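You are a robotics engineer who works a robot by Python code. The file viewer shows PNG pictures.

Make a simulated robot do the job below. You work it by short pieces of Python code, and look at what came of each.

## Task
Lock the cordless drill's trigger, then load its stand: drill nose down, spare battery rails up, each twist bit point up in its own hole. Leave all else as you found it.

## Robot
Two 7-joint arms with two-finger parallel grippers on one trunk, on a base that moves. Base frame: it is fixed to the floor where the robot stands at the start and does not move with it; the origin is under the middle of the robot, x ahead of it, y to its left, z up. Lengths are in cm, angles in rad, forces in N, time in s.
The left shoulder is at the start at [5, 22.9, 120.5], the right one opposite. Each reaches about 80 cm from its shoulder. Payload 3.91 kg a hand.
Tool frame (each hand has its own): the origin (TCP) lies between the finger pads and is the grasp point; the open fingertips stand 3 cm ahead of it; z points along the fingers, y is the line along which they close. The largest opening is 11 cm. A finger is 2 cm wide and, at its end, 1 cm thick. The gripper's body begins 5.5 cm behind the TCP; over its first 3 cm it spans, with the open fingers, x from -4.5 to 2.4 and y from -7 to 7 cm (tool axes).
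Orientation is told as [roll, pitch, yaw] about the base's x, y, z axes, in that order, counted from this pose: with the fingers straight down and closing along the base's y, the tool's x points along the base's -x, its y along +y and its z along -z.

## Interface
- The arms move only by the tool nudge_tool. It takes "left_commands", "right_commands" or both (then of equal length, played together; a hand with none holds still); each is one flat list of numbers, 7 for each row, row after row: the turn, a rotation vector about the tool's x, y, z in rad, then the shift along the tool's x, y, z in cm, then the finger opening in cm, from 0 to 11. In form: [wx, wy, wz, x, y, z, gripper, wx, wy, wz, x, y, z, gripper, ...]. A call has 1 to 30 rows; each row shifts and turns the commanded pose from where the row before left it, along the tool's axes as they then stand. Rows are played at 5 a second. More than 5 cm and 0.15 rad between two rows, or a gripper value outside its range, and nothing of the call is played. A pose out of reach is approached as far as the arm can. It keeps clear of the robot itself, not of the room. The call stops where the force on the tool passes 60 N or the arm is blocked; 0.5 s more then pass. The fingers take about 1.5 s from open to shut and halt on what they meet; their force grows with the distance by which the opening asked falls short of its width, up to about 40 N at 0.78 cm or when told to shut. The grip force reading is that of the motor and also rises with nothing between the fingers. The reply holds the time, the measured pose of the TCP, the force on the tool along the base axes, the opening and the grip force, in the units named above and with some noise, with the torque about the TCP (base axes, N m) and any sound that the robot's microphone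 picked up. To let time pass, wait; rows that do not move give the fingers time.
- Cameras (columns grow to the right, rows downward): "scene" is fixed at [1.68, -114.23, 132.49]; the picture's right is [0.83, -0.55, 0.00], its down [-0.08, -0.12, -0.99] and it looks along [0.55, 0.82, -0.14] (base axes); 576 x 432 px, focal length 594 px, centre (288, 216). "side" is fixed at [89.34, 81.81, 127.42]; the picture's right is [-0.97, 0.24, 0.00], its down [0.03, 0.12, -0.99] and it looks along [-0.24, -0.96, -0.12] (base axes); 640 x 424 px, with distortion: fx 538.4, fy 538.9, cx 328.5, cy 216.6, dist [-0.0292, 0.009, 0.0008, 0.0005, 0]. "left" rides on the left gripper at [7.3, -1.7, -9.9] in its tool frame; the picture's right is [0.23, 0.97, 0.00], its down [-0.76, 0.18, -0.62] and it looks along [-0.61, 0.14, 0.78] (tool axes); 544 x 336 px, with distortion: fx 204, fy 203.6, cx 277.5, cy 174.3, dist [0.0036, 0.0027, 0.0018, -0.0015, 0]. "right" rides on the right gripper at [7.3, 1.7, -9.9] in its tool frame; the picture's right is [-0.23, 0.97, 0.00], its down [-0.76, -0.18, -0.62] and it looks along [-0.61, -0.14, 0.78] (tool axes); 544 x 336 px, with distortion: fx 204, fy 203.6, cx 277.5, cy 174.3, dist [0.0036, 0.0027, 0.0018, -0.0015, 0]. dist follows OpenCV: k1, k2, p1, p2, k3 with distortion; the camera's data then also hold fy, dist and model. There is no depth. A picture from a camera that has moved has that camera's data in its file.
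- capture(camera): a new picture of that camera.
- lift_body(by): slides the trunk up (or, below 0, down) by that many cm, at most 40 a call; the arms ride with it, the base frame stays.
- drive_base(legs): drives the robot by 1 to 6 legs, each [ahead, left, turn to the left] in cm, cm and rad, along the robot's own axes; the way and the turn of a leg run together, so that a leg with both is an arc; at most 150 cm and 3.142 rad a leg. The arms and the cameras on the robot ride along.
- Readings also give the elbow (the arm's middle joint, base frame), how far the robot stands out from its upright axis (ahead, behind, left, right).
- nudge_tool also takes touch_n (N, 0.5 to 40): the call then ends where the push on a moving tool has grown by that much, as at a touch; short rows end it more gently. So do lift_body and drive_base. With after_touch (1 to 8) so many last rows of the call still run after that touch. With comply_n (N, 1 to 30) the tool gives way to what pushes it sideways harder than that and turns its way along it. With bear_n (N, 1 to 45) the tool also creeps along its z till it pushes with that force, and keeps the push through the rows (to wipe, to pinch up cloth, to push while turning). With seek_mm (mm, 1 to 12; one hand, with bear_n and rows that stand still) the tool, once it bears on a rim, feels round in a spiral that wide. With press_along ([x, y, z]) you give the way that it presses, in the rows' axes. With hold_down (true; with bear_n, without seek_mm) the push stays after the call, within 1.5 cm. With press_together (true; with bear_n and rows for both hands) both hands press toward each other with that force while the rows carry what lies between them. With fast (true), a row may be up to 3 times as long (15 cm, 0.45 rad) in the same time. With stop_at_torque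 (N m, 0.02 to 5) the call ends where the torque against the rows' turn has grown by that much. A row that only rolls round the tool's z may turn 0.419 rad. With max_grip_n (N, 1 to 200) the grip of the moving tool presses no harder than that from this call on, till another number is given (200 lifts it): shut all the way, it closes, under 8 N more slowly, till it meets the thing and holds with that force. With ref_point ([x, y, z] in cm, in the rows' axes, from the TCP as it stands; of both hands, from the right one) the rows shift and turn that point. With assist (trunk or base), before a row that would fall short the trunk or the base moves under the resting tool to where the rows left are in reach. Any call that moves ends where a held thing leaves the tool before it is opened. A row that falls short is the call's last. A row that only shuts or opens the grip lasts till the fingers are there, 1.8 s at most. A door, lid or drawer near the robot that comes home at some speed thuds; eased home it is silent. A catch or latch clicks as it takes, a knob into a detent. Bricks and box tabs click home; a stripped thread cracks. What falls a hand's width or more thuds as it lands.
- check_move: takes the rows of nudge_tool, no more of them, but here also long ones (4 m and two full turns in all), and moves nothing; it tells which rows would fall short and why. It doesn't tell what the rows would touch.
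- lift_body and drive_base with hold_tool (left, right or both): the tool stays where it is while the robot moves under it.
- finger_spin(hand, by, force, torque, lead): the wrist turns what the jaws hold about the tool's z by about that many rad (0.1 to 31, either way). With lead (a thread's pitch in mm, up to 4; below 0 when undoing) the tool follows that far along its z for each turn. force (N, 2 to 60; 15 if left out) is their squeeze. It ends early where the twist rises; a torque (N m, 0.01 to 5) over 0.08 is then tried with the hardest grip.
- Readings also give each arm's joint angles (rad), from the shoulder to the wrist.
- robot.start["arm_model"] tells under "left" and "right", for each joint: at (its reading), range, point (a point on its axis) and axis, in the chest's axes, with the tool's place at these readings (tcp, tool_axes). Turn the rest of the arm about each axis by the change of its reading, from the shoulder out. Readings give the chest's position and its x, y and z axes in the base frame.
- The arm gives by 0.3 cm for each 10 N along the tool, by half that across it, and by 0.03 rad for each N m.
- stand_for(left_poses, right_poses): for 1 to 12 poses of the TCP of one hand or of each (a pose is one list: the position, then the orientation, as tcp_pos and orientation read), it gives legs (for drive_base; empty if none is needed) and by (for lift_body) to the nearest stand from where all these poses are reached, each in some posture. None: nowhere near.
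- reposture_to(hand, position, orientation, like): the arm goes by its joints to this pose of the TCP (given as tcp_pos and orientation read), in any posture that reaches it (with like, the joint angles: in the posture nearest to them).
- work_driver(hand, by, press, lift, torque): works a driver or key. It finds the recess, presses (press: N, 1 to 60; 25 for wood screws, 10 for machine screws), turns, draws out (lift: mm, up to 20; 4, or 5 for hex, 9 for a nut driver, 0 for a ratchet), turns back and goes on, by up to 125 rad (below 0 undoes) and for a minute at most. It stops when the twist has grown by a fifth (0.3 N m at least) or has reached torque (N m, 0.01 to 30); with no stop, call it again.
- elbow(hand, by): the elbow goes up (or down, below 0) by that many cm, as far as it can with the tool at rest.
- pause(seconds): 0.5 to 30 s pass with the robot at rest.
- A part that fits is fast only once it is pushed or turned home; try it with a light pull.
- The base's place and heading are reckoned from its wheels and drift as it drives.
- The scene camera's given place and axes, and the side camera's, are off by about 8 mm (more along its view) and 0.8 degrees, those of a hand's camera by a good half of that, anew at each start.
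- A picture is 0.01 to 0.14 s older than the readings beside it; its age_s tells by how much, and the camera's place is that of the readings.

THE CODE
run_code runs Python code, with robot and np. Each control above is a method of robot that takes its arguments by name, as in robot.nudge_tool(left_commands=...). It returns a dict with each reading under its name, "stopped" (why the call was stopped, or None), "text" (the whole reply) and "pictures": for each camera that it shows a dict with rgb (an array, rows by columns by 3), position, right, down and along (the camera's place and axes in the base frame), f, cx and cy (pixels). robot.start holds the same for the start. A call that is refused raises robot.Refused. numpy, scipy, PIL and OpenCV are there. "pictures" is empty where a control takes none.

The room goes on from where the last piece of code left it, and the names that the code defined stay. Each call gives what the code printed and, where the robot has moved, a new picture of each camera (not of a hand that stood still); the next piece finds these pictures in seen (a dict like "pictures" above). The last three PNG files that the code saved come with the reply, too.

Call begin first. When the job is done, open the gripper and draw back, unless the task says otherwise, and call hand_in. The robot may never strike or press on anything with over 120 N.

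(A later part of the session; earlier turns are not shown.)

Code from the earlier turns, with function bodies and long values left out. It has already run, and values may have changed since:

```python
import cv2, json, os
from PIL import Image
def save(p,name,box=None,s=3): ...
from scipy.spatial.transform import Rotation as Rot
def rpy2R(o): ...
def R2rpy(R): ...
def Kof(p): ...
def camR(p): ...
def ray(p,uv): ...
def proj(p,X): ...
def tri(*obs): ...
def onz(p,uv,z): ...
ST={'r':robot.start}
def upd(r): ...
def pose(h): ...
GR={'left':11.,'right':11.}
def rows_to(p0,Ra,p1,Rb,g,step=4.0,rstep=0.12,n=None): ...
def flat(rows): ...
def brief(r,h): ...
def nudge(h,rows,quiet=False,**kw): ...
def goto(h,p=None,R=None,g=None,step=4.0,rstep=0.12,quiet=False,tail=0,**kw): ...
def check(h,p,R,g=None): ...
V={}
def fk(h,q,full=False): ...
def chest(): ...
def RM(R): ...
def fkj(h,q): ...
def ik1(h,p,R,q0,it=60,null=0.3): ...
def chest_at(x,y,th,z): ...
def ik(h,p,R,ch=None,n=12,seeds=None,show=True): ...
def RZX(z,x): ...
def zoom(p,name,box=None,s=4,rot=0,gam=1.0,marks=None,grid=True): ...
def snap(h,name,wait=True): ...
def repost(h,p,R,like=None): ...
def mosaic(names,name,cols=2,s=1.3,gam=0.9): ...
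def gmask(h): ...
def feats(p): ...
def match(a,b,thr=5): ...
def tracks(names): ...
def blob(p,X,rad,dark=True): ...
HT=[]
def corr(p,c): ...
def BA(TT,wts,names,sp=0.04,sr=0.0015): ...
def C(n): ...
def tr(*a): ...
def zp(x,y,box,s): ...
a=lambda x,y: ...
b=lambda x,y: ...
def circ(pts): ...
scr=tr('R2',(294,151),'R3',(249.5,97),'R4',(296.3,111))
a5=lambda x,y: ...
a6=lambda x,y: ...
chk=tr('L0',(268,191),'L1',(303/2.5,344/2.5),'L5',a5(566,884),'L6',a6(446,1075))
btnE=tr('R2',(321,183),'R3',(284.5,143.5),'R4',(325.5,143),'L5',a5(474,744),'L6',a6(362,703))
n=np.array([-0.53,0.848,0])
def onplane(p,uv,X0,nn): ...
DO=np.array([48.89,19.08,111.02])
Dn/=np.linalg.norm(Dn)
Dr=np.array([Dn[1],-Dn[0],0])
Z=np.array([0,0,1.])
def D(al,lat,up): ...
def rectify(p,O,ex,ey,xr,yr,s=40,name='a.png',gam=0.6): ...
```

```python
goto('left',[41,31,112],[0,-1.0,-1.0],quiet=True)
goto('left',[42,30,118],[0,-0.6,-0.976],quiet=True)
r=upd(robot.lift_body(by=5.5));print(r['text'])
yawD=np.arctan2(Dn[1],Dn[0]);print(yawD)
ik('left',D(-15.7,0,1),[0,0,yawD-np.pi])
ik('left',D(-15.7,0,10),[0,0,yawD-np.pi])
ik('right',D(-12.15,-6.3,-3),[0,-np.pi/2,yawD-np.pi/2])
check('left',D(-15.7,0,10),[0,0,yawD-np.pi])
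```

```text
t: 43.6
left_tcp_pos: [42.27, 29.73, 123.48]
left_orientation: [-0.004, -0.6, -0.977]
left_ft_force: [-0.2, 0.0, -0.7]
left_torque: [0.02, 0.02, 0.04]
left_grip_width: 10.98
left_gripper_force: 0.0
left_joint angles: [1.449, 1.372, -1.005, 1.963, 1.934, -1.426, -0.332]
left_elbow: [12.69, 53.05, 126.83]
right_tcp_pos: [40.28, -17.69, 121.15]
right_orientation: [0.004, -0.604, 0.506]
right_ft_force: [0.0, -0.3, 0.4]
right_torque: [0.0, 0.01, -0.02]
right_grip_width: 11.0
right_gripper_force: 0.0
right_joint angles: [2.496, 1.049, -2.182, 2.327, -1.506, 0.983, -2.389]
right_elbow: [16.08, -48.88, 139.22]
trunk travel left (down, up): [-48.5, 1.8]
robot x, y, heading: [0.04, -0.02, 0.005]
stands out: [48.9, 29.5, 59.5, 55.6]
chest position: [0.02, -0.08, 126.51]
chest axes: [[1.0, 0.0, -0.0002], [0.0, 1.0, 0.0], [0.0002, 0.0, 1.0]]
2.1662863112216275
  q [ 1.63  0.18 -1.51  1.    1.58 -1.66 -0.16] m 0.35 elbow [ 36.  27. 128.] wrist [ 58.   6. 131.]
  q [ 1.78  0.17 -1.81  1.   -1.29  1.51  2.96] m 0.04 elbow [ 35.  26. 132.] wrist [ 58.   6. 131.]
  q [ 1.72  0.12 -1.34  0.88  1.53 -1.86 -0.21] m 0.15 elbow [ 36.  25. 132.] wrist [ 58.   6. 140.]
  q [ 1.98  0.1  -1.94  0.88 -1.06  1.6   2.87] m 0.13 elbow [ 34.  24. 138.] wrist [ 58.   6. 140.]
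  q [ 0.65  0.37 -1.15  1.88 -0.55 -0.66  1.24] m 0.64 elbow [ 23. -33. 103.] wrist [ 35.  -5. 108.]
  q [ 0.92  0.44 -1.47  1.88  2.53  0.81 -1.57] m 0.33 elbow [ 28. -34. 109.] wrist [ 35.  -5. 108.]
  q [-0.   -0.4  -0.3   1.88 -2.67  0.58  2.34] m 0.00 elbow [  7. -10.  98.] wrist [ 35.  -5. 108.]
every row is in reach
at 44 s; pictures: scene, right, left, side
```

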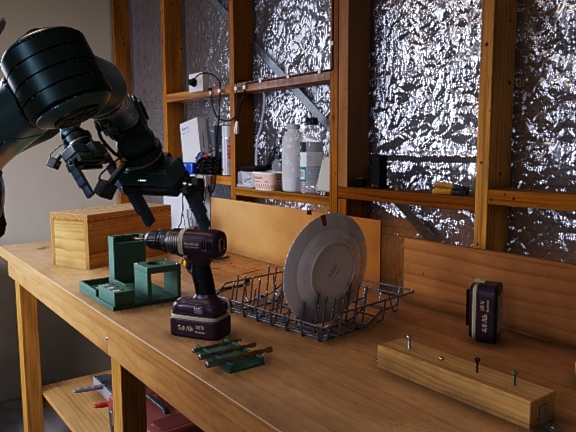

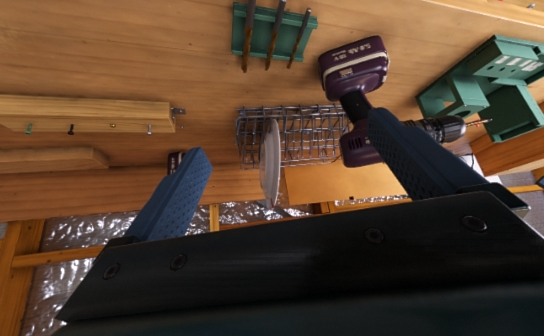

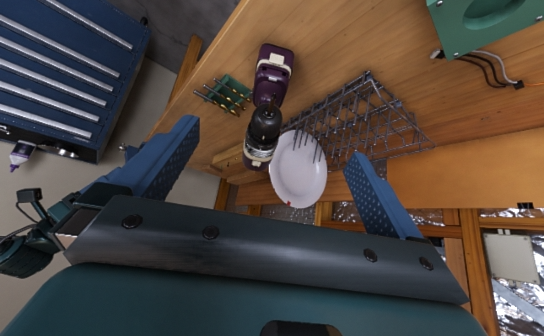

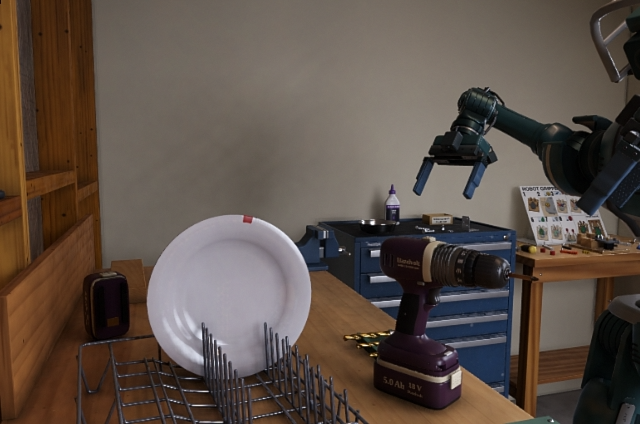

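```python
o=ik('right',[40,-22,121],[0,-0.7,0.3])
repost('right',[40,-22,121],[0,-0.7,0.3],[0.8,0.8,-0.9,2.1,-0.9,-1.3,0.6])
views=[([44,-14,108],[0,-0.5,0.3]),([50,-10,104],[0,-0.15,0.0]),([52,-16,104],[0,0,0.7]),([50,-10,106],[0,-0.1,-0.5]),([46,-14,104],[0,-0.5,-0.2])]
for i,(p,o) in enumerate(views):
    r=goto('right',p,o,quiet=True);snap('right','RC%d'%i);print(pose('right')[0],ST['r']['right_orientation'],ST['r']['right_joint angles'])
    if r['stopped']:break
mosaic(['RC%d'%i for i in range(5)],'a.png')
```

```text
q [ 1.67  1.27 -1.28  2.43 -1.8   1.35 -2.25] m 0.09 elbow [ 16. -52. 128.] wrist [ 28. -26. 136.]
  q [-0.33  2.04  0.6   2.43  1.46 -0.91  0.98] m 0.09 elbow [ 11. -50. 140.] wrist [ 28. -26. 136.]
right t 48.2 pos [40.0, -22.03, 120.97] ori [0.0, -0.704, 0.3] F [-0.7, 1.2, 0.6] T [0.04, 0.0, 0.04] w 11.0 gf 0.1 stop None
   q [1.405, 1.241, -0.998, 2.431, 1.311, -1.428, 0.873]
[ 43.98 -14.35 107.88] [-0.001, -0.499, 0.299] [1.241, 0.859, -1.269, 2.213, 1.007, -1.464, 0.997]
[ 49.89 -10.05 103.89] [0.001, -0.148, 0.001] [1.272, 0.487, -1.295, 1.655, 1.185, -1.651, 1.096]
[ 51.93 -15.6  104.17] [0.0, -0.003, 0.701] [1.337, 0.559, -1.325, 1.489, 1.363, -1.672, 0.194]
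[ 49.98  -9.82 105.99] [-0.008, -0.097, -0.504] [1.306, 0.433, -1.257, 1.585, 1.229, -1.775, 1.571]
[ 46.18 -14.24 103.84] [0.002, -0.501, -0.198] [1.251, 0.698, -1.417, 2.079, 0.827, -1.62, 1.52]
at 60 s; pictures: scene, right, side, a.png
```

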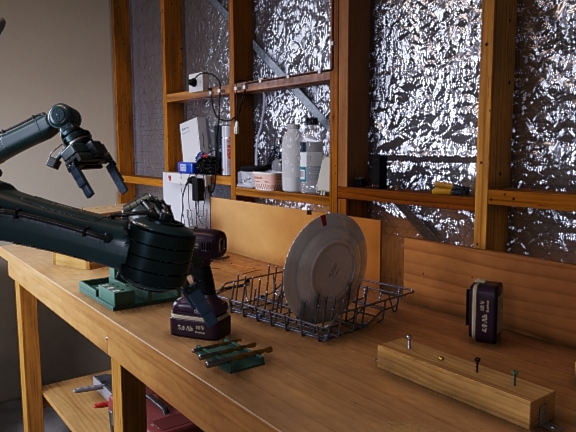

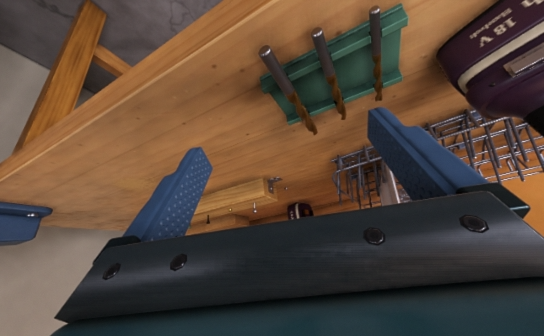

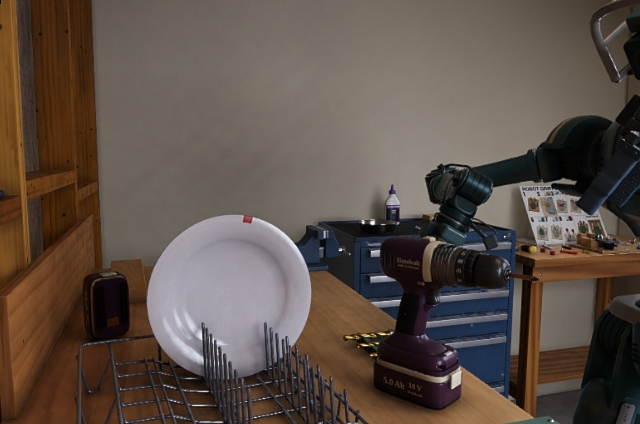

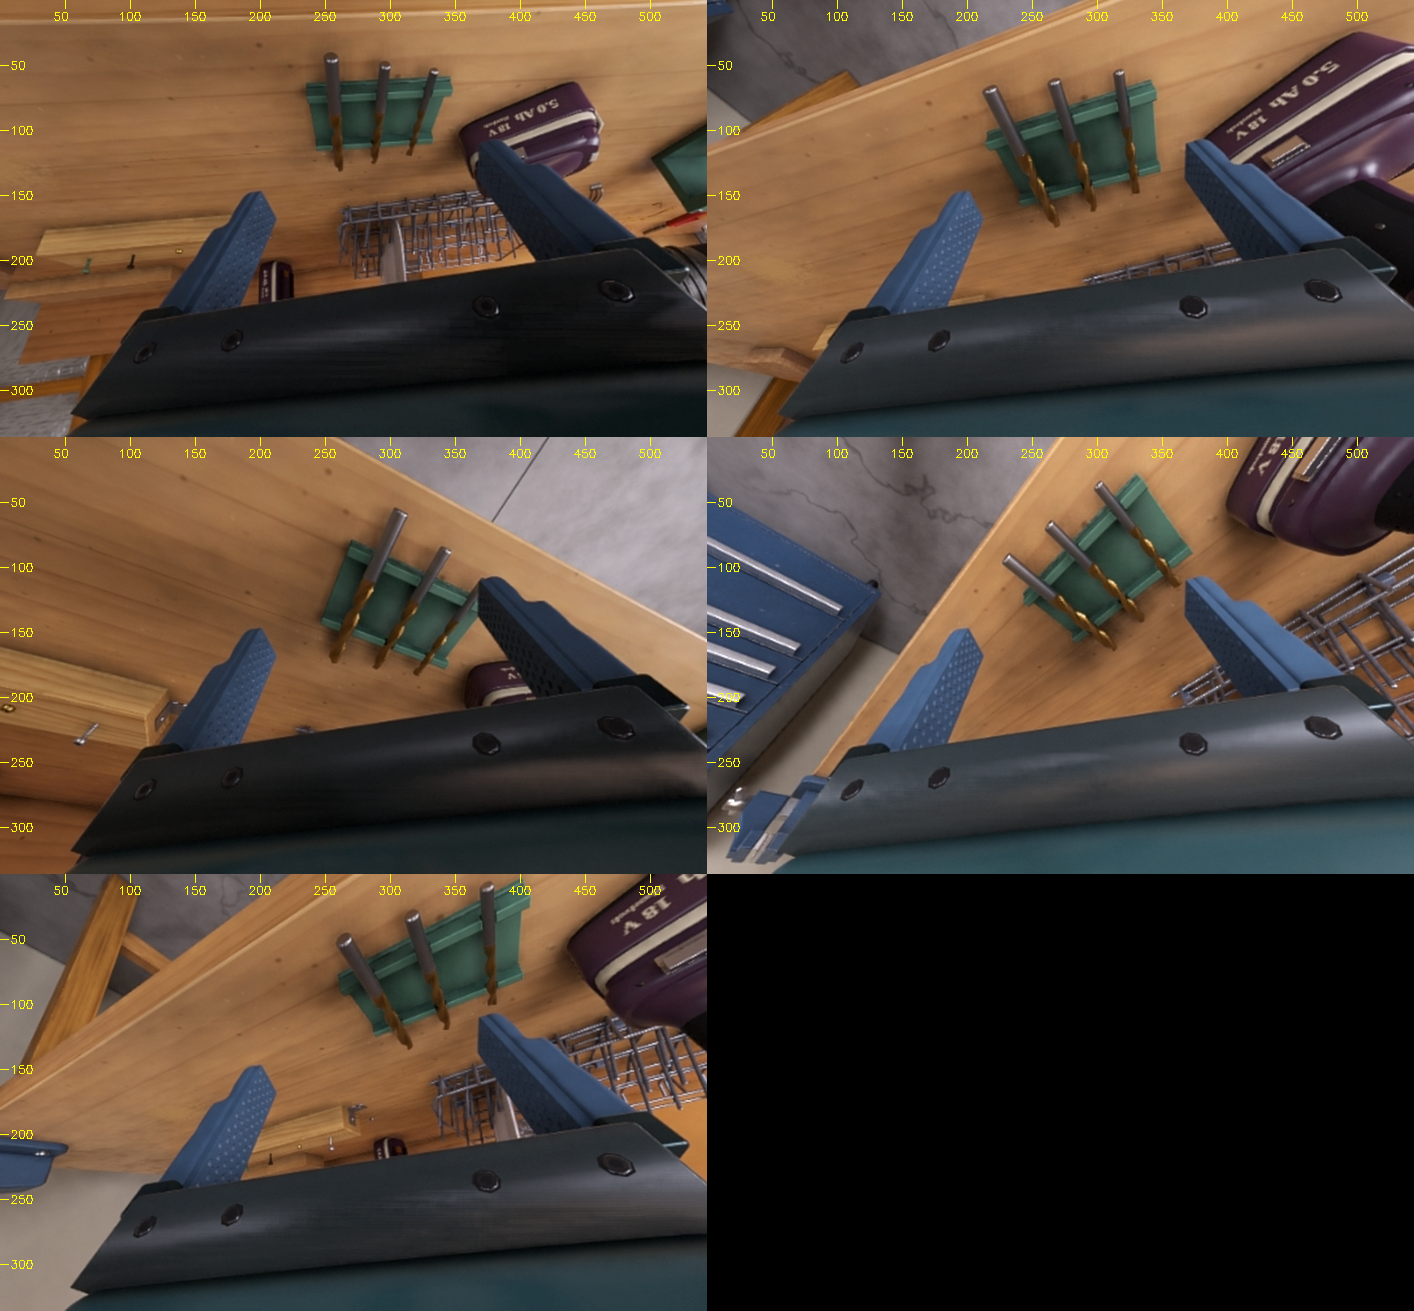

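```python
names=[n for n in V if V[n].get('hand') in('left','right')]
T=tracks(names);print(len(T),{n:sum(any(k==n for k,_ in t) for _,t in T) for n in names})
c,dv,Xs=BA(HT+T,[2]*3+[1]*len(T),names)
print(c.round(4).tolist());print(Xs[:3])
CAL={'left':c[0].copy(),'right':c[1].copy()};DV={n:d.copy() for n,d in zip(names,dv)}
btnE=tr('R2',(321,183),'R3',(284.5,143.5),'R4',(325.5,143),'L5',a5(474,744),'L6',a6(362,703))
chk=tr('L0',(268,191),'L1',(303/2.5,344/2.5),'L5',a5(566,884),'L6',a6(446,1075))
led=tr('L5',a5(661,377),'L6',a6(617,231),'R3',(305.5,32.7),'R2',(334,113),'L2',(30/2.5,148/2.5))
def toD(X):return np.array([(X-DO)@Dn,(X-DO)@Dr,X[2]-DO[2]])
print(toD(btnE),toD(chk),toD(led))
zoom(V['RC1'],'a.png',(190,30,390,190),6,gam=0.7)
zoom(V['RC2'],'b.png',(220,35,400,195),6,gam=0.7)
zoom(V['RC3'],'c.png',(200,15,390,175),6,gam=0.7);
```

```text
318 {'L0': 56, 'R0': 59, 'L1': 89, 'L2': 83, 'R1': 63, 'R2': 46, 'R3': 16, 'R4': 49, 'R5': 59, 'L3': 93, 'L4': 31, 'LC0': 82, 'LC1': 81, 'LC2': 45, 'LC3': 57, 'LC4': 64, 'LC5': 48, 'L5': 21, 'L6': 13, 'RC0': 50, 'RC1': 37, 'RC2': 15, 'RC3': 41, 'RC4': 47}
cost 3680.354333995308 1600.7858014230003 1271 sd [0.0011, 0.0011, 0.0009, 0.0424, 0.0548, 0.0504, 0.0012, 0.0012, 0.0011, 0.0516, 0.0632, 0.0481]
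[[-0.0078, 0.0054, -0.0124, 0.0011, -0.1977, -0.2669], [-0.0027, -0.0065, 0.0026, -0.2472, 0.1661, 0.6964]]
[[48.97 38.62 94.86]
 [48.72 42.53 94.93]
 [48.5  46.23 94.91]]
[ 52.97   7.21 108.28] [[0.1, -0.1], [-0.5, 1.2], [0.6, 0.3], [0.3, -0.4], [-0.0, -0.5]]
[ 48.91  19.07 111.02] [[-0.3, 0.4], [1.1, 0.4], [-0.1, -0.4], [-1.0, 0.1]]
[53.66 11.94 97.7 ] [[0.2, -0.9], [-0.6, -0.3], [0.1, 1.0], [0.1, 0.2], [-0.4, 0.3]]
[-12.11  -3.28  -2.74] [-0.02  0.01 -0.  ] [ -8.58  -0.06 -13.32]
at 60 s; pictures: a.png, b.png, c.png
```

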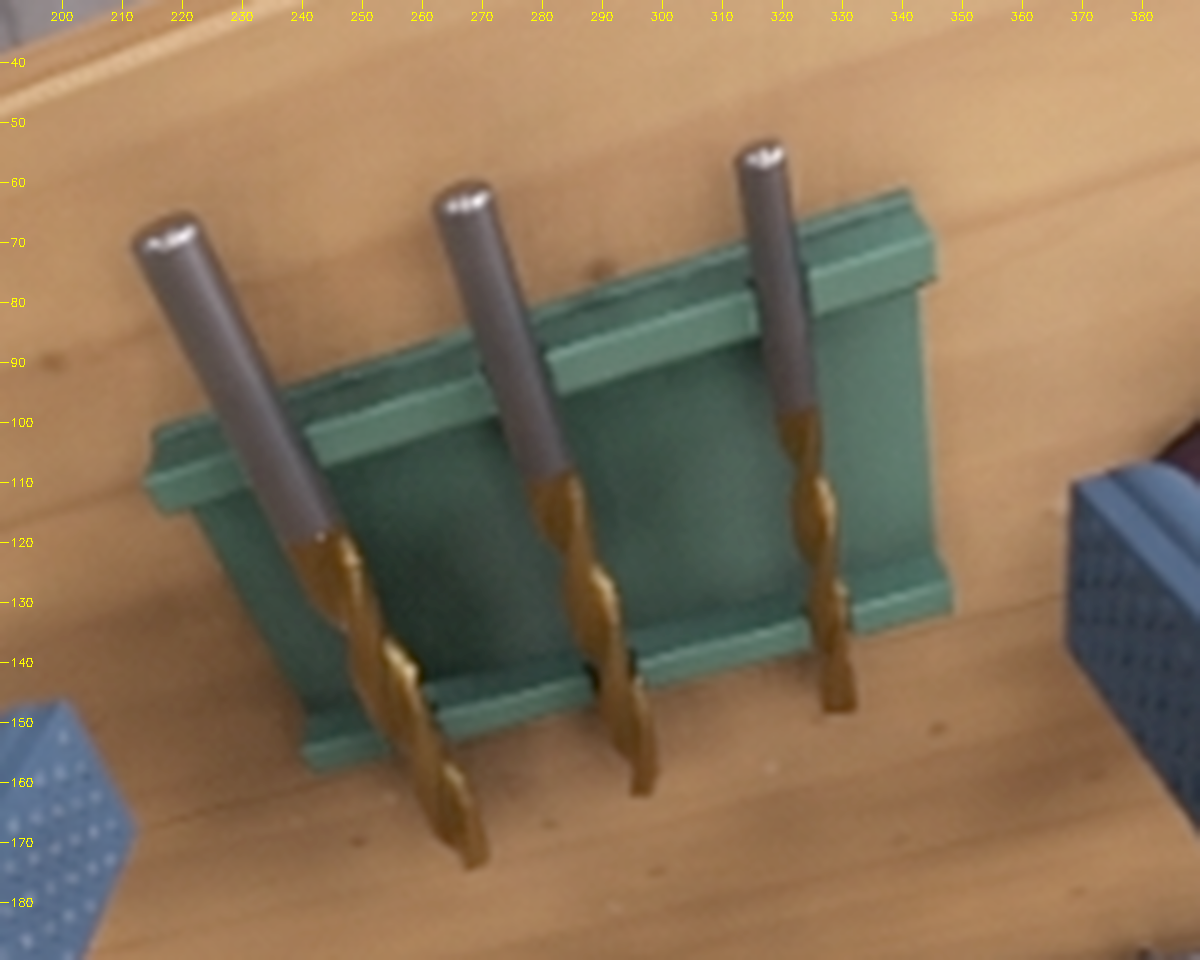

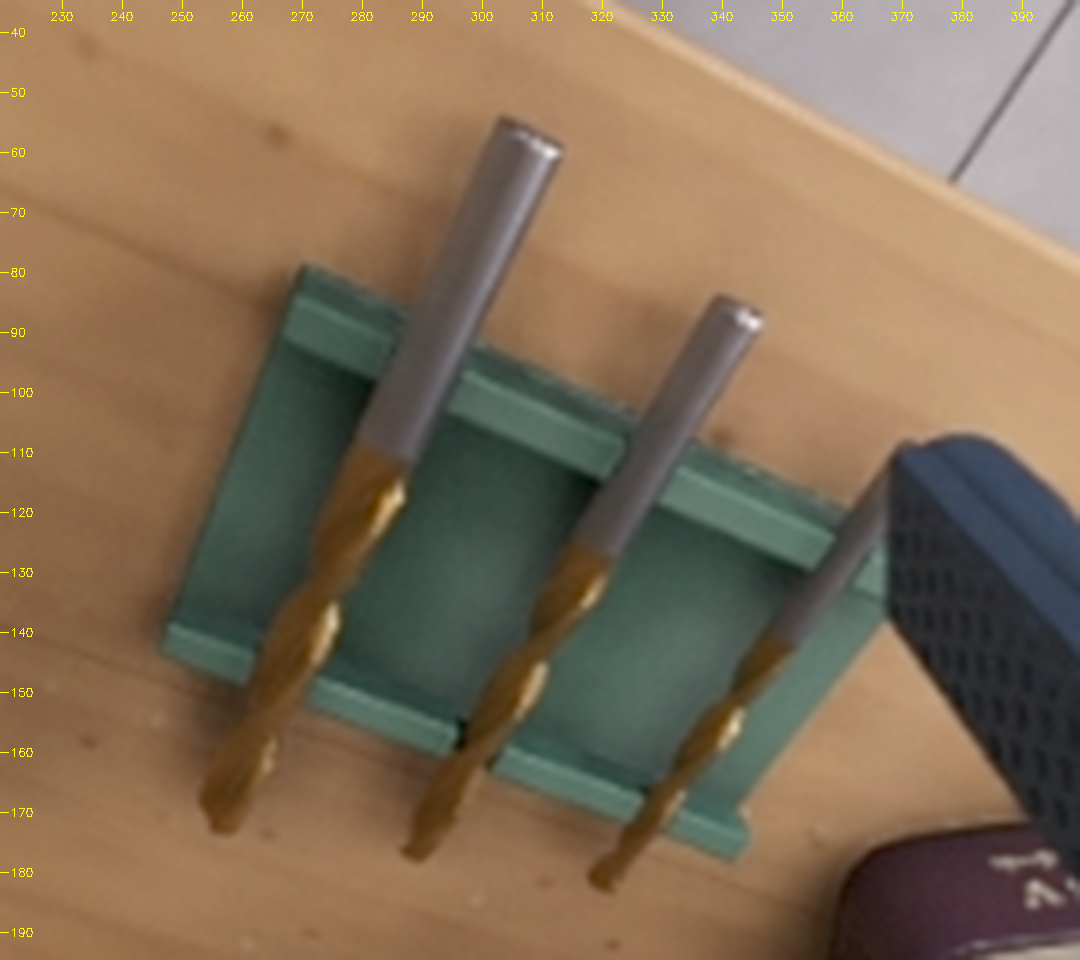

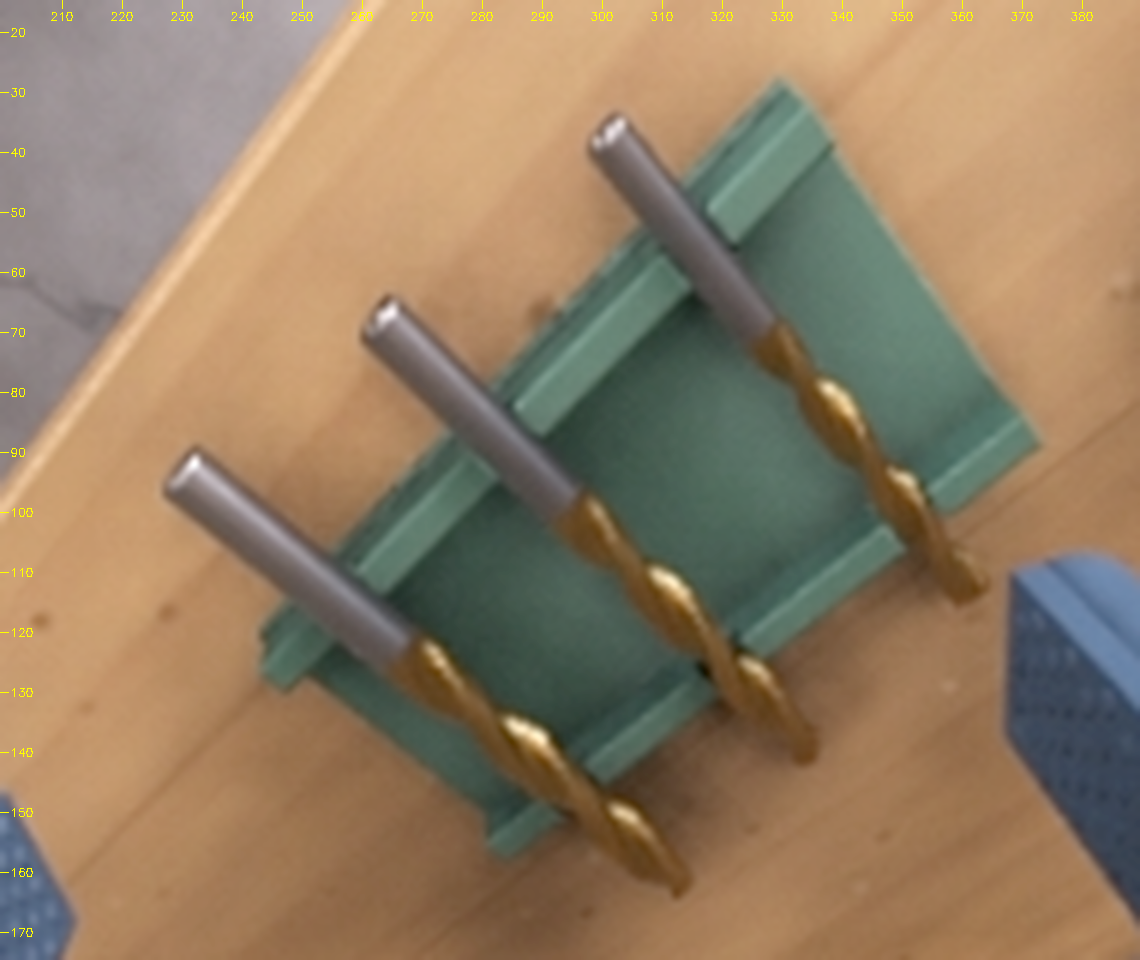

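```python
z1=lambda x,y:zp(x,y,(190,30),6);z2=lambda x,y:zp(x,y,(220,35),6);z3=lambda x,y:zp(x,y,(200,15),6)
BIT={}
BIT[12]=(tr('RC1',z1(165,232),'RC2',z2(532,132),'RC3',z3(183,468)),tr('RC1',z1(474,866),'RC2',z2(220,830),'RC3',z3(682,890)))
BIT[10]=(tr('RC1',z1(464,197),'RC2',z2(740,309),'RC3',z3(380,315)),tr('RC1',z1(642,794),'RC2',z2(415,858),'RC3',z3(808,760)))
BIT[8]=(tr('RC1',z1(760,153),'RC3',z3(606,132)),tr('RC1',z1(840,711),'RC2',z2(601,888),'RC3',z3(972,598)))
RS=[tr('RC1',z1(143,481),'RC2',z2(291,296),'RC3',z3(261,661)),tr('RC1',z1(313,773),'RC2',z2(162,650),'RC3',z3(504,859)),tr('RC1',z1(953,611),'RC2',z2(736,861),'RC3',z3(1043,443))]
for k,(s,t) in BIT.items():print(k,np.linalg.norm(t-s),(t-s)/np.linalg.norm(t-s))
def fine(h,p,R,tol=0.08,n=3,**kw):
    R=RM(R)
    for i in range(n):
        upd(robot.pause(seconds=0.5));p0,Ra=pose(h)
        if np.linalg.norm(p0-p)<tol and np.linalg.norm(Rot.from_matrix(Ra.T@R).as_rotvec())<0.006:break
        r=goto(h,p,R,quiet=True,**kw)
        if r['stopped']:break
    else: upd(robot.pause(seconds=0.5))
    print(h,'err',pose(h)[0]-p,Rot.from_matrix(pose(h)[1].T@R).as_rotvec().round(3).tolist(),'F',ST['r'][h+'_ft_force'])
goto('right',[40,-14,108],[0,-0.9,0.4],quiet=True)
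RH=rpy2R([0,0,yawD-np.pi])
goto('left',D(-15.7,0,9),RH,g=9.5);fine('left',D(-15.7,0,9),RH)
snap('left','L7');zoom(V['L7'],'a.png',None,2.5,gam=0.7,marks=proj(C('L7'),[D(0,0,0),D(4,0,0),D(-12.4,0,3.6),D(-20,0,2)]));
```

```text
[ 47.53 -14.99  91.65] [[0.0, -0.3], [-0.2, 0.7], [-0.4, -0.1]]
[ 62.24 -14.01  92.13] [[0.1, -0.1], [-0.0, 0.0], [-0.1, 0.1]]
[ 48.18 -10.38  91.56] [[-0.1, -0.3], [-0.1, 0.4], [-0.1, -0.0]]
[61.   -9.73 92.08] [[0.3, -0.0], [-0.1, -0.0], [-0.2, 0.1]]
[48.74 -5.84 91.36] [[0.0, -0.1], [0.0, 0.1]]
[60.09 -5.19 91.67] [[0.2, 0.2], [-0.1, -0.1], [-0.1, -0.0]]
[ 51.48 -17.31  91.25] [[0.6, -0.8], [0.0, -0.2], [-0.1, 0.9]]
[ 58.81 -16.79  91.68] [[0.1, -0.1], [-0.1, 0.2], [-0.2, 0.0]]
[58.07 -2.79 91.57] [[0.4, 0.0], [-0.2, 0.1], [-0.5, -0.1]]
12 14.74536888010745 [1.   0.07 0.03]
10 12.855831269546124 [1.   0.05 0.04]
8 11.369899773269115 [1.   0.06 0.03]
left t 63.8 pos [57.39, 5.92, 119.76] ori [-0.002, 0.008, -0.976] F [0.0, 0.8, -0.6] T [0.04, 0.01, 0.01] w 9.49 gf 0.0 stop None
    ["left joints allow a turn about the tool's z of: [2.793, -3.142]"]
left err [-0.09 -0.06  0.03] [0.002, -0.003, -0.002] F [0.0, 0.9, 0.0]
at 69 s; pictures: scene, right, left, side, a.png
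```

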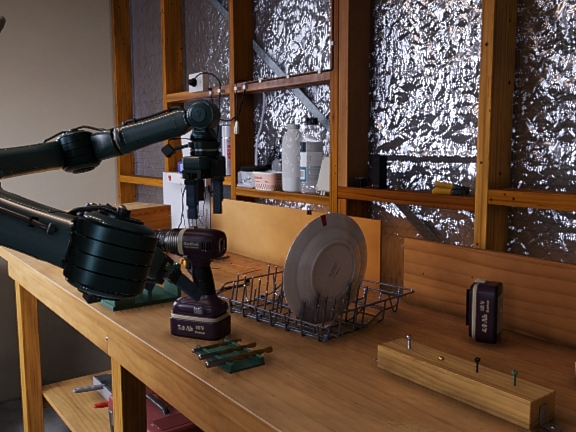

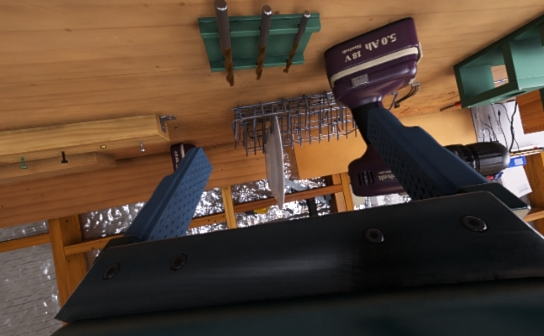

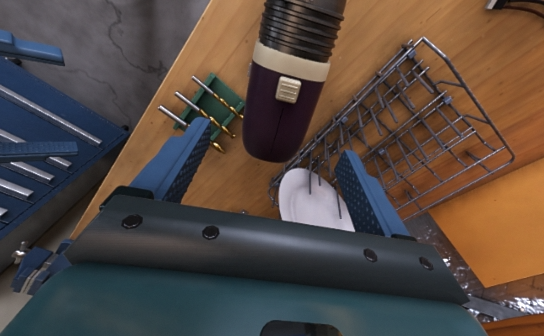

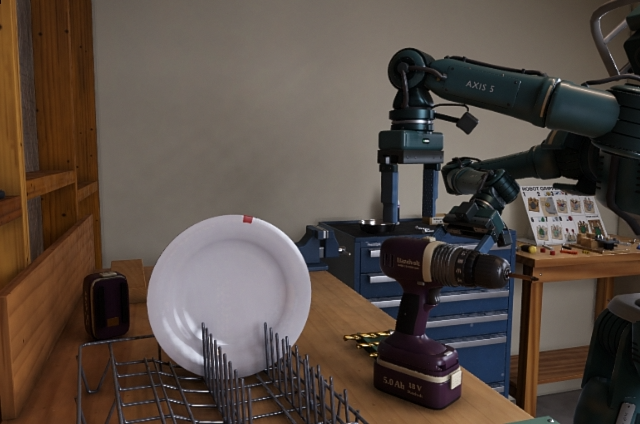

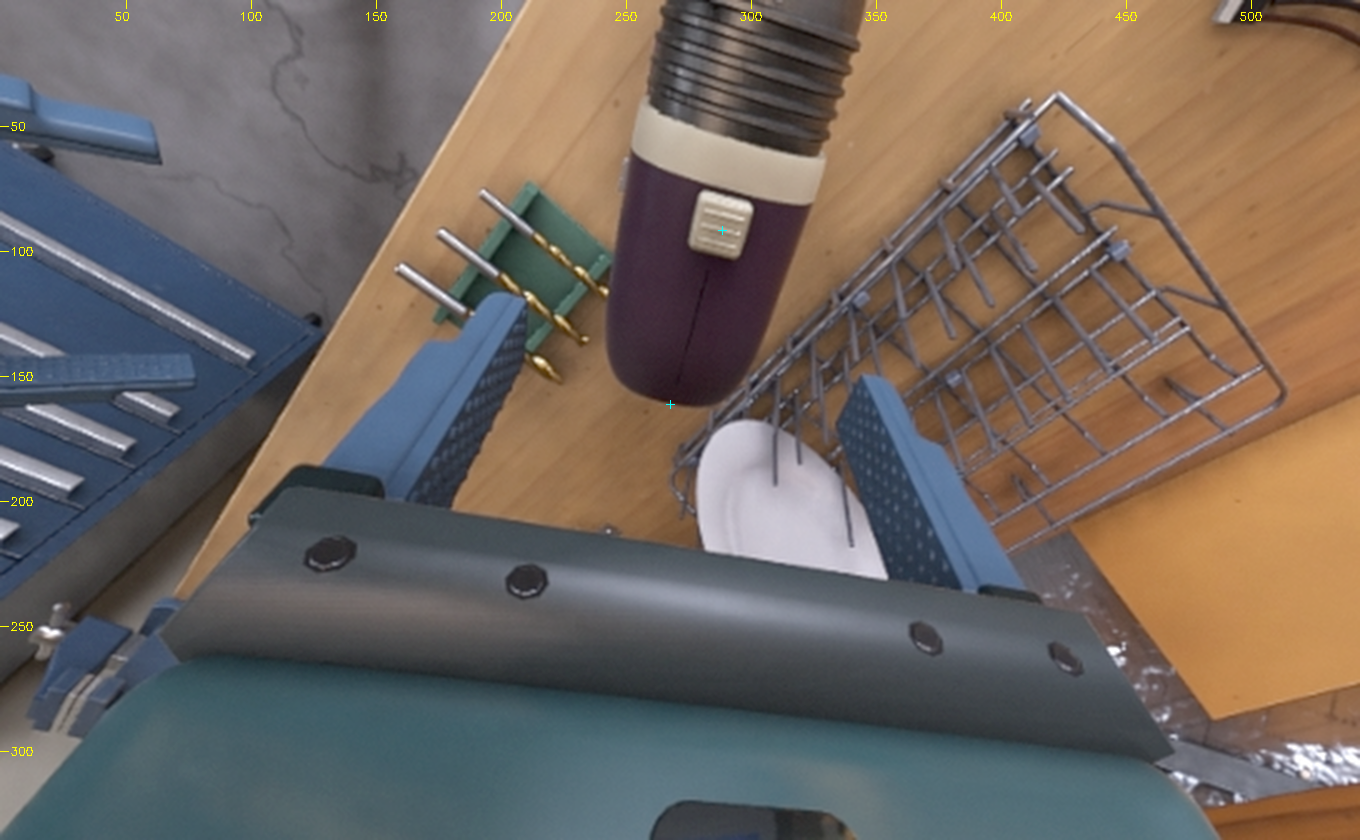

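```python
def grip(h,g,n=1,**kw): return nudge(h,[[0]*6+[g]]*n,**kw)
goto('left',D(-15.7,0.05,0.8),RH,g=9.5,step=2,touch_n=6);fine('left',D(-15.7,0.05,0.8),RH,n=2)
grip('left',7.2);grip('left',0,n=3,max_grip_n=40)
r=upd(robot.pause(seconds=0.7));brief(r,'left')
```

```text
left t 72.5 pos [58.13, 6.35, 111.86] ori [0.002, 0.003, -0.977] F [1.2, 0.3, 0.3] T [-0.04, 0.0, 0.01] w 9.49 gf 0.1 stop None
    ["left joints allow a turn about the tool's z of: [2.793, -3.142]"]
left err [-0.14 -0.04  0.12] [0.001, -0.003, -0.001] F [-0.1, -0.2, 0.4]
left t 76.7 pos [57.61, 6.07, 111.94] ori [0.001, 0.003, -0.972] F [-0.6, 0.4, -0.1] T [0.04, 0.01, -0.04] w 7.2 gf 0.0 stop None
    ["left joints allow a turn about the tool's z of: [2.793, -3.142]"]
left t 77.8 pos [57.58, 6.04, 111.94] ori [0.001, 0.003, -0.972] F [0.3, -0.4, 0.1] T [0.03, -0.03, -0.03] w 6.22 gf 39.5 stop None
    ["left joints allow a turn about the tool's z of: [2.793, -3.142]"]
left t 78.5 pos [57.58, 6.04, 111.94] ori [0.001, 0.003, -0.972] F [-0.3, 0.0, -0.6] T [-0.01, -0.02, 0.01] w 6.22 gf 39.5 stop None
at 79 s; pictures: scene, left, side
```

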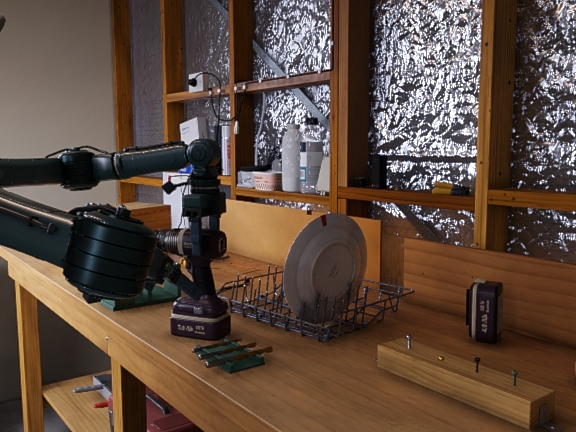

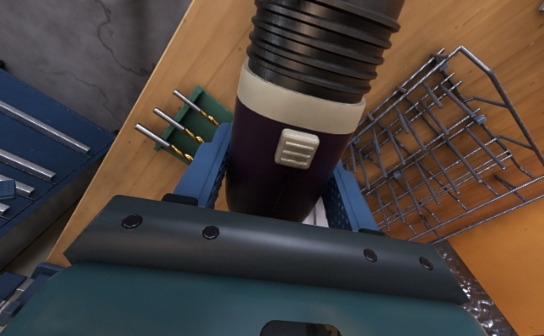

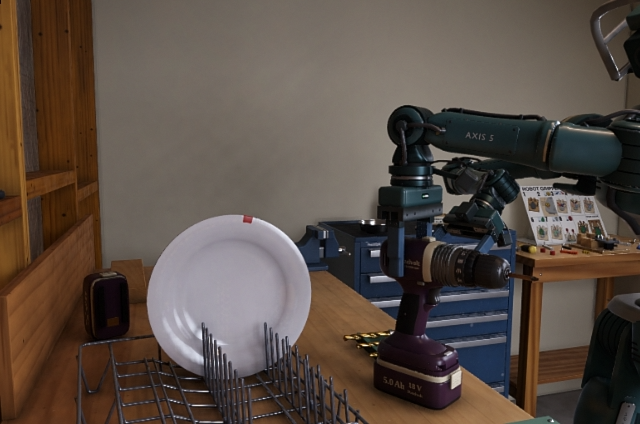

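```python
RP=RZX(Dr,-Z)
grip('right',0.0)
check('right',D(-12.1,-11,-3.1),RP)
goto('right',D(-12.1,-11,-3.1),RP)
fine('right',D(-12.1,-8.3,-3.1),RP)
print(ST['r']['right_joint angles'])
snap('right','R6');zoom(V['R6'],'a.png',(200,50,380,220),6,gam=0.6,marks=proj(C('R6'),[btnE,pose('right')[0]+3*Dr]));
```

```text
right t 80.4 pos [40.3, -13.87, 108.09] ori [0.007, -0.89, 0.376] F [0.2, -0.7, 0.7] T [-0.02, 0.03, -0.02] w 0.0 gf 28.2 stop None
    ["right joints allow a turn about the tool's z of: [3.142, -4.887]"]
every row is in reach
right t 82.1 pos [46.02, 2.94, 107.85] ori [2.014, -1.57, -1.415] F [0.3, 0.6, -0.2] T [-0.01, 0.01, -0.02] w 0.0 gf 28.0 stop None
    ["right joints allow a turn about the tool's z of: [2.967, -5.411]"]
right err [ 0.   -0.07  0.14] [0.005, -0.0, -0.002] F [0.1, 0.7, -0.2]
[0.901, 0.49, -1.482, 1.941, -0.641, -0.827, 1.585]
at 87 s; pictures: scene, right, side, a.png
```

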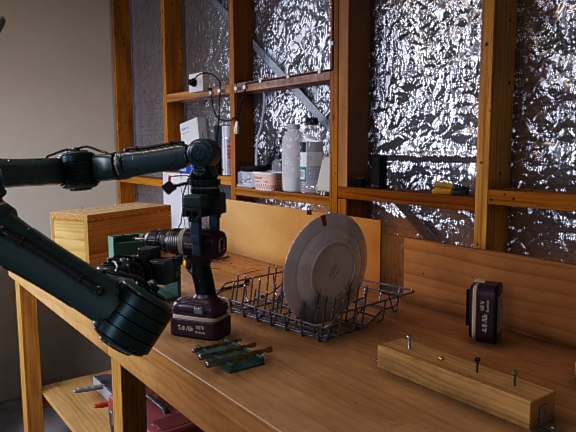

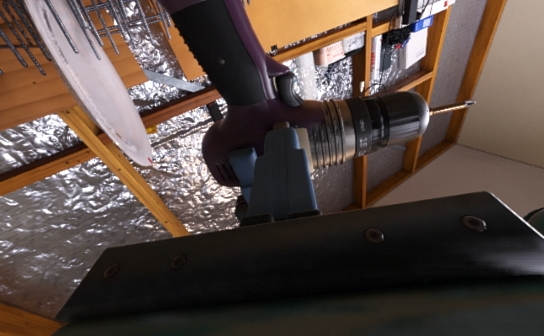

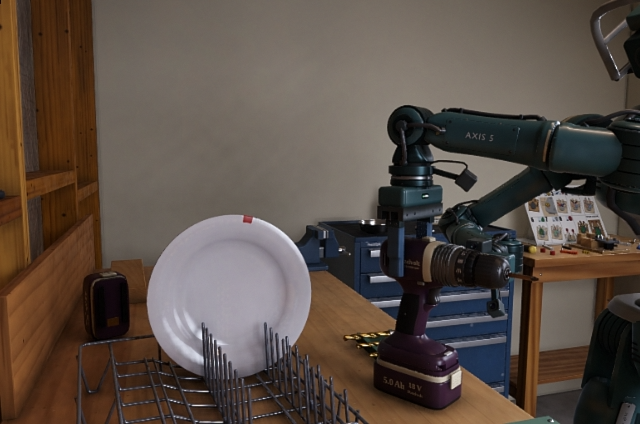

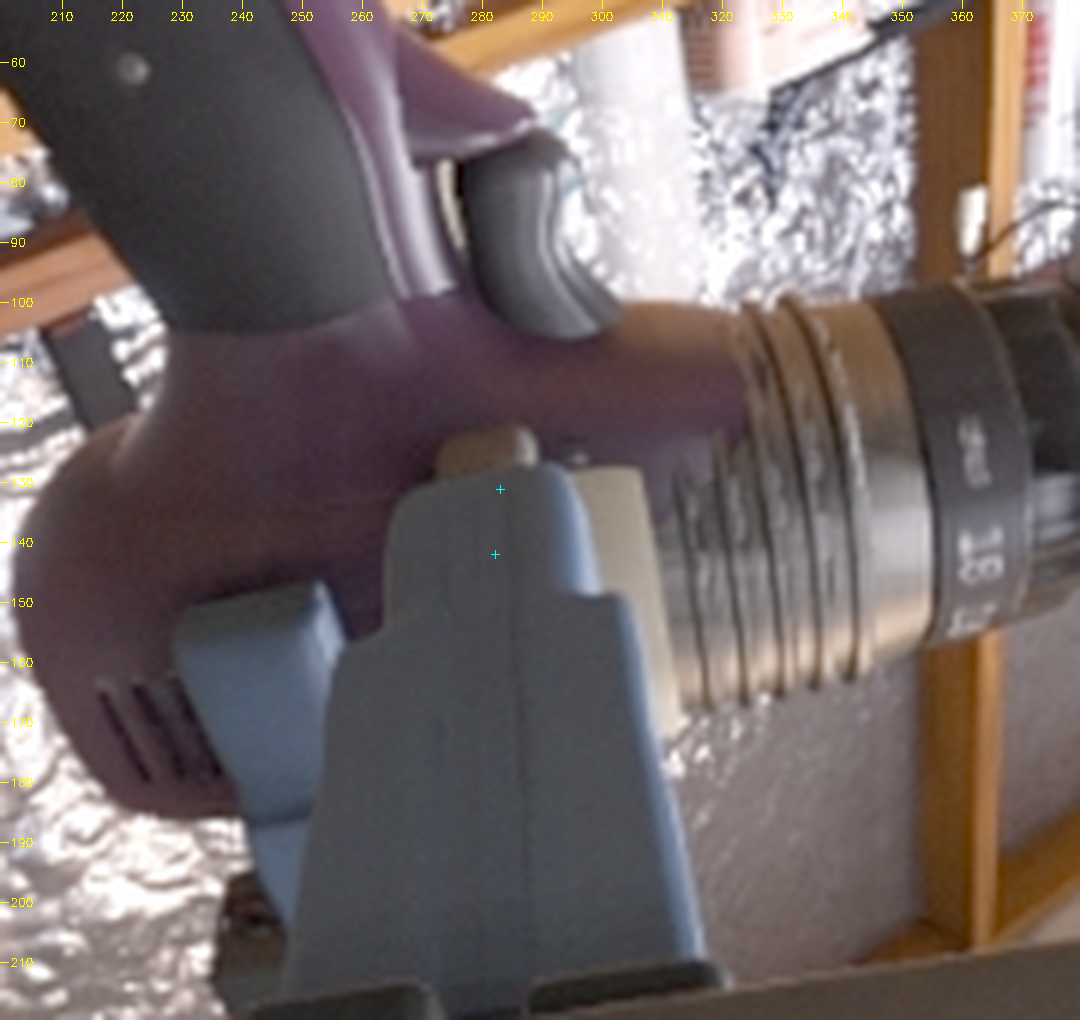

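```python
snap('side','side2')
def stepz(h,d,n=3,**kw):
    g=GR[h];r=upd(robot.nudge_tool(**{h+'_commands':flat([[0,0,0,0,0,d,g]]+[[0]*6+[g]]*n)},**kw));return r
def extra(r): return [l for l in r['text'].split('\n') if not any(l.startswith(k) for k in ('t:','left_','right_','trunk travel','robot x','stands out','chest ','left joints allow','right joints allow'))]
def rep(r):
    print('tip',toD(pose('right')[0]+3*pose('right')[1][:,2]),'Fr %.1f'%(np.array(r['right_ft_force'])@Dr),'Fl %.1f'%(np.array(r['left_ft_force'])@Dr),'Llat %.2f'%toD(pose('left')[0])[1],r['stopped'],extra(r))
r=upd(robot.pause(seconds=1));rep(r)
rep(stepz('right',1.2,touch_n=2.5))
for i in range(12):
    r=stepz('right',0.1);rep(r)
    if np.array(r['right_ft_force'])@Dr<-1.2:break
```

```text
tip [-12.15  -5.33  -2.97] Fr 0.4 Fl 0.5 Llat -0.13 None []
tip [-12.09  -3.93  -3.1 ] Fr -0.8 Fl -0.9 Llat -0.13 None []
tip [-12.1   -3.94  -3.11] Fr -0.1 Fl -0.1 Llat -0.13 None []
tip [-12.11  -3.64  -3.03] Fr -1.1 Fl 1.0 Llat -0.13 None []
tip [-12.15  -3.72  -3.05] Fr 0.1 Fl 0.8 Llat -0.13 None []
tip [-12.21  -3.46  -3.1 ] Fr -0.1 Fl 0.1 Llat -0.13 None []
tip [-12.23  -3.37  -3.01] Fr 0.3 Fl 0.1 Llat -0.13 None []
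tip [-12.25  -3.38  -3.  ] Fr -0.2 Fl 0.3 Llat -0.13 None []
tip [-12.21  -3.33  -2.98] Fr -3.1 Fl 1.2 Llat -0.12 None []
at 97 s; pictures: scene, right, side
```

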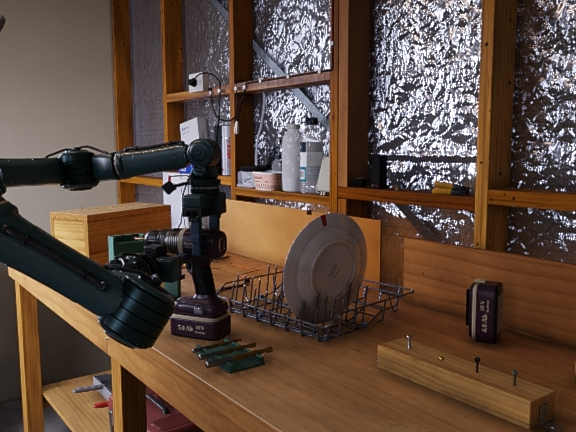

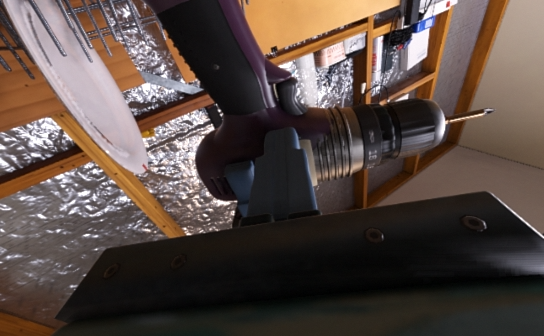

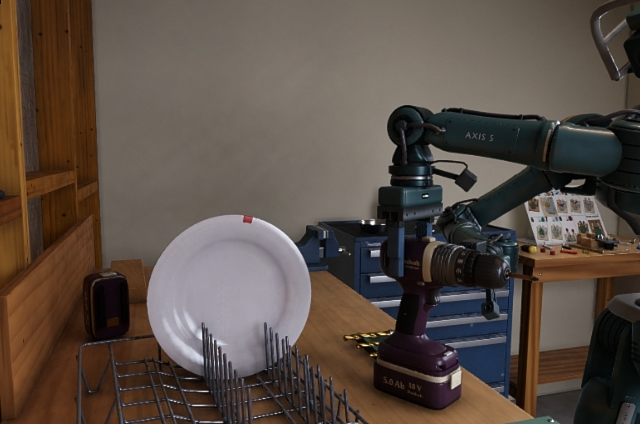

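```python
for i in range(9):
    r=stepz('right',0.1,n=4);rep(r)
    lat=toD(pose('right')[0]+3*pose('right')[1][:,2])[1]
    if extra(r) or lat>-2.92 or np.array(r['right_ft_force'])@Dr<-14:break
```

```text
tip [-12.22  -3.32  -2.97] Fr -1.9 Fl 1.5 Llat -0.12 None []
tip [-12.25  -3.13  -2.98] Fr -0.6 Fl 0.0 Llat -0.12 None ['heard: click, click, click, click']
at 99 s; pictures: scene, right, side
```

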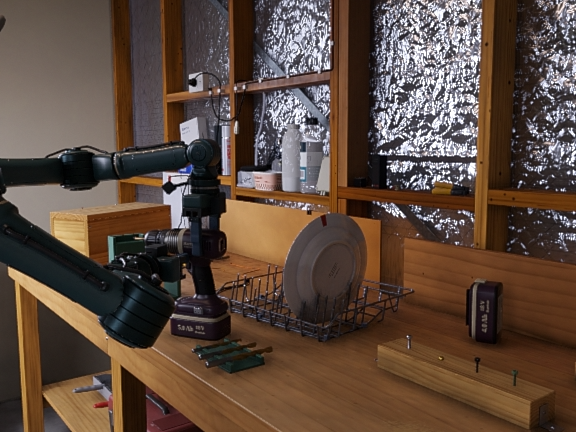

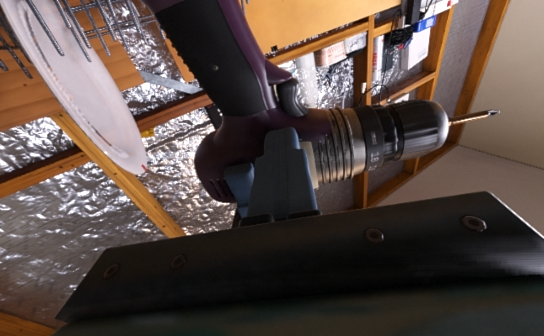

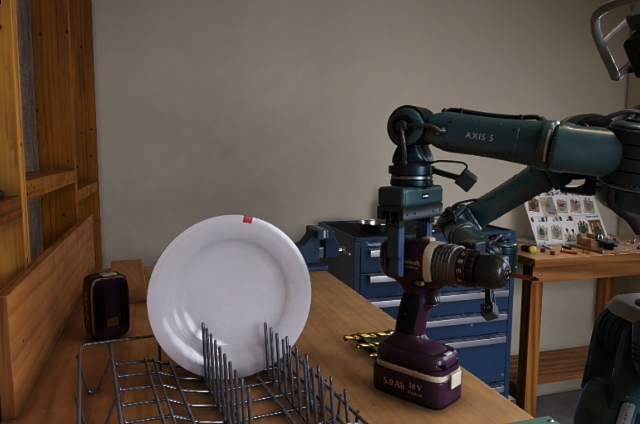

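```python
rep(stepz('right',-2.5))
goto('right',D(-14,-12,-3.1),RP,quiet=True)
snap('right','R7');snap('side','side3')
Image.fromarray(np.hstack([zoom(V[k],None,(400,268,445,300),14,gam=0.55) for k in('side1','side3')])).save('a.png')
zoom(V['R7'],'b.png',(230,60,380,180),7,gam=0.6,marks=proj(C('R7'),[btnE,btnE+0.5*Dr,btnE+Dr]));
```

```text
tip [-12.4   -5.41  -3.13] Fr -0.1 Fl 0.3 Llat -0.12 None []
at 101 s; pictures: scene, right, side, a.png, b.png
```

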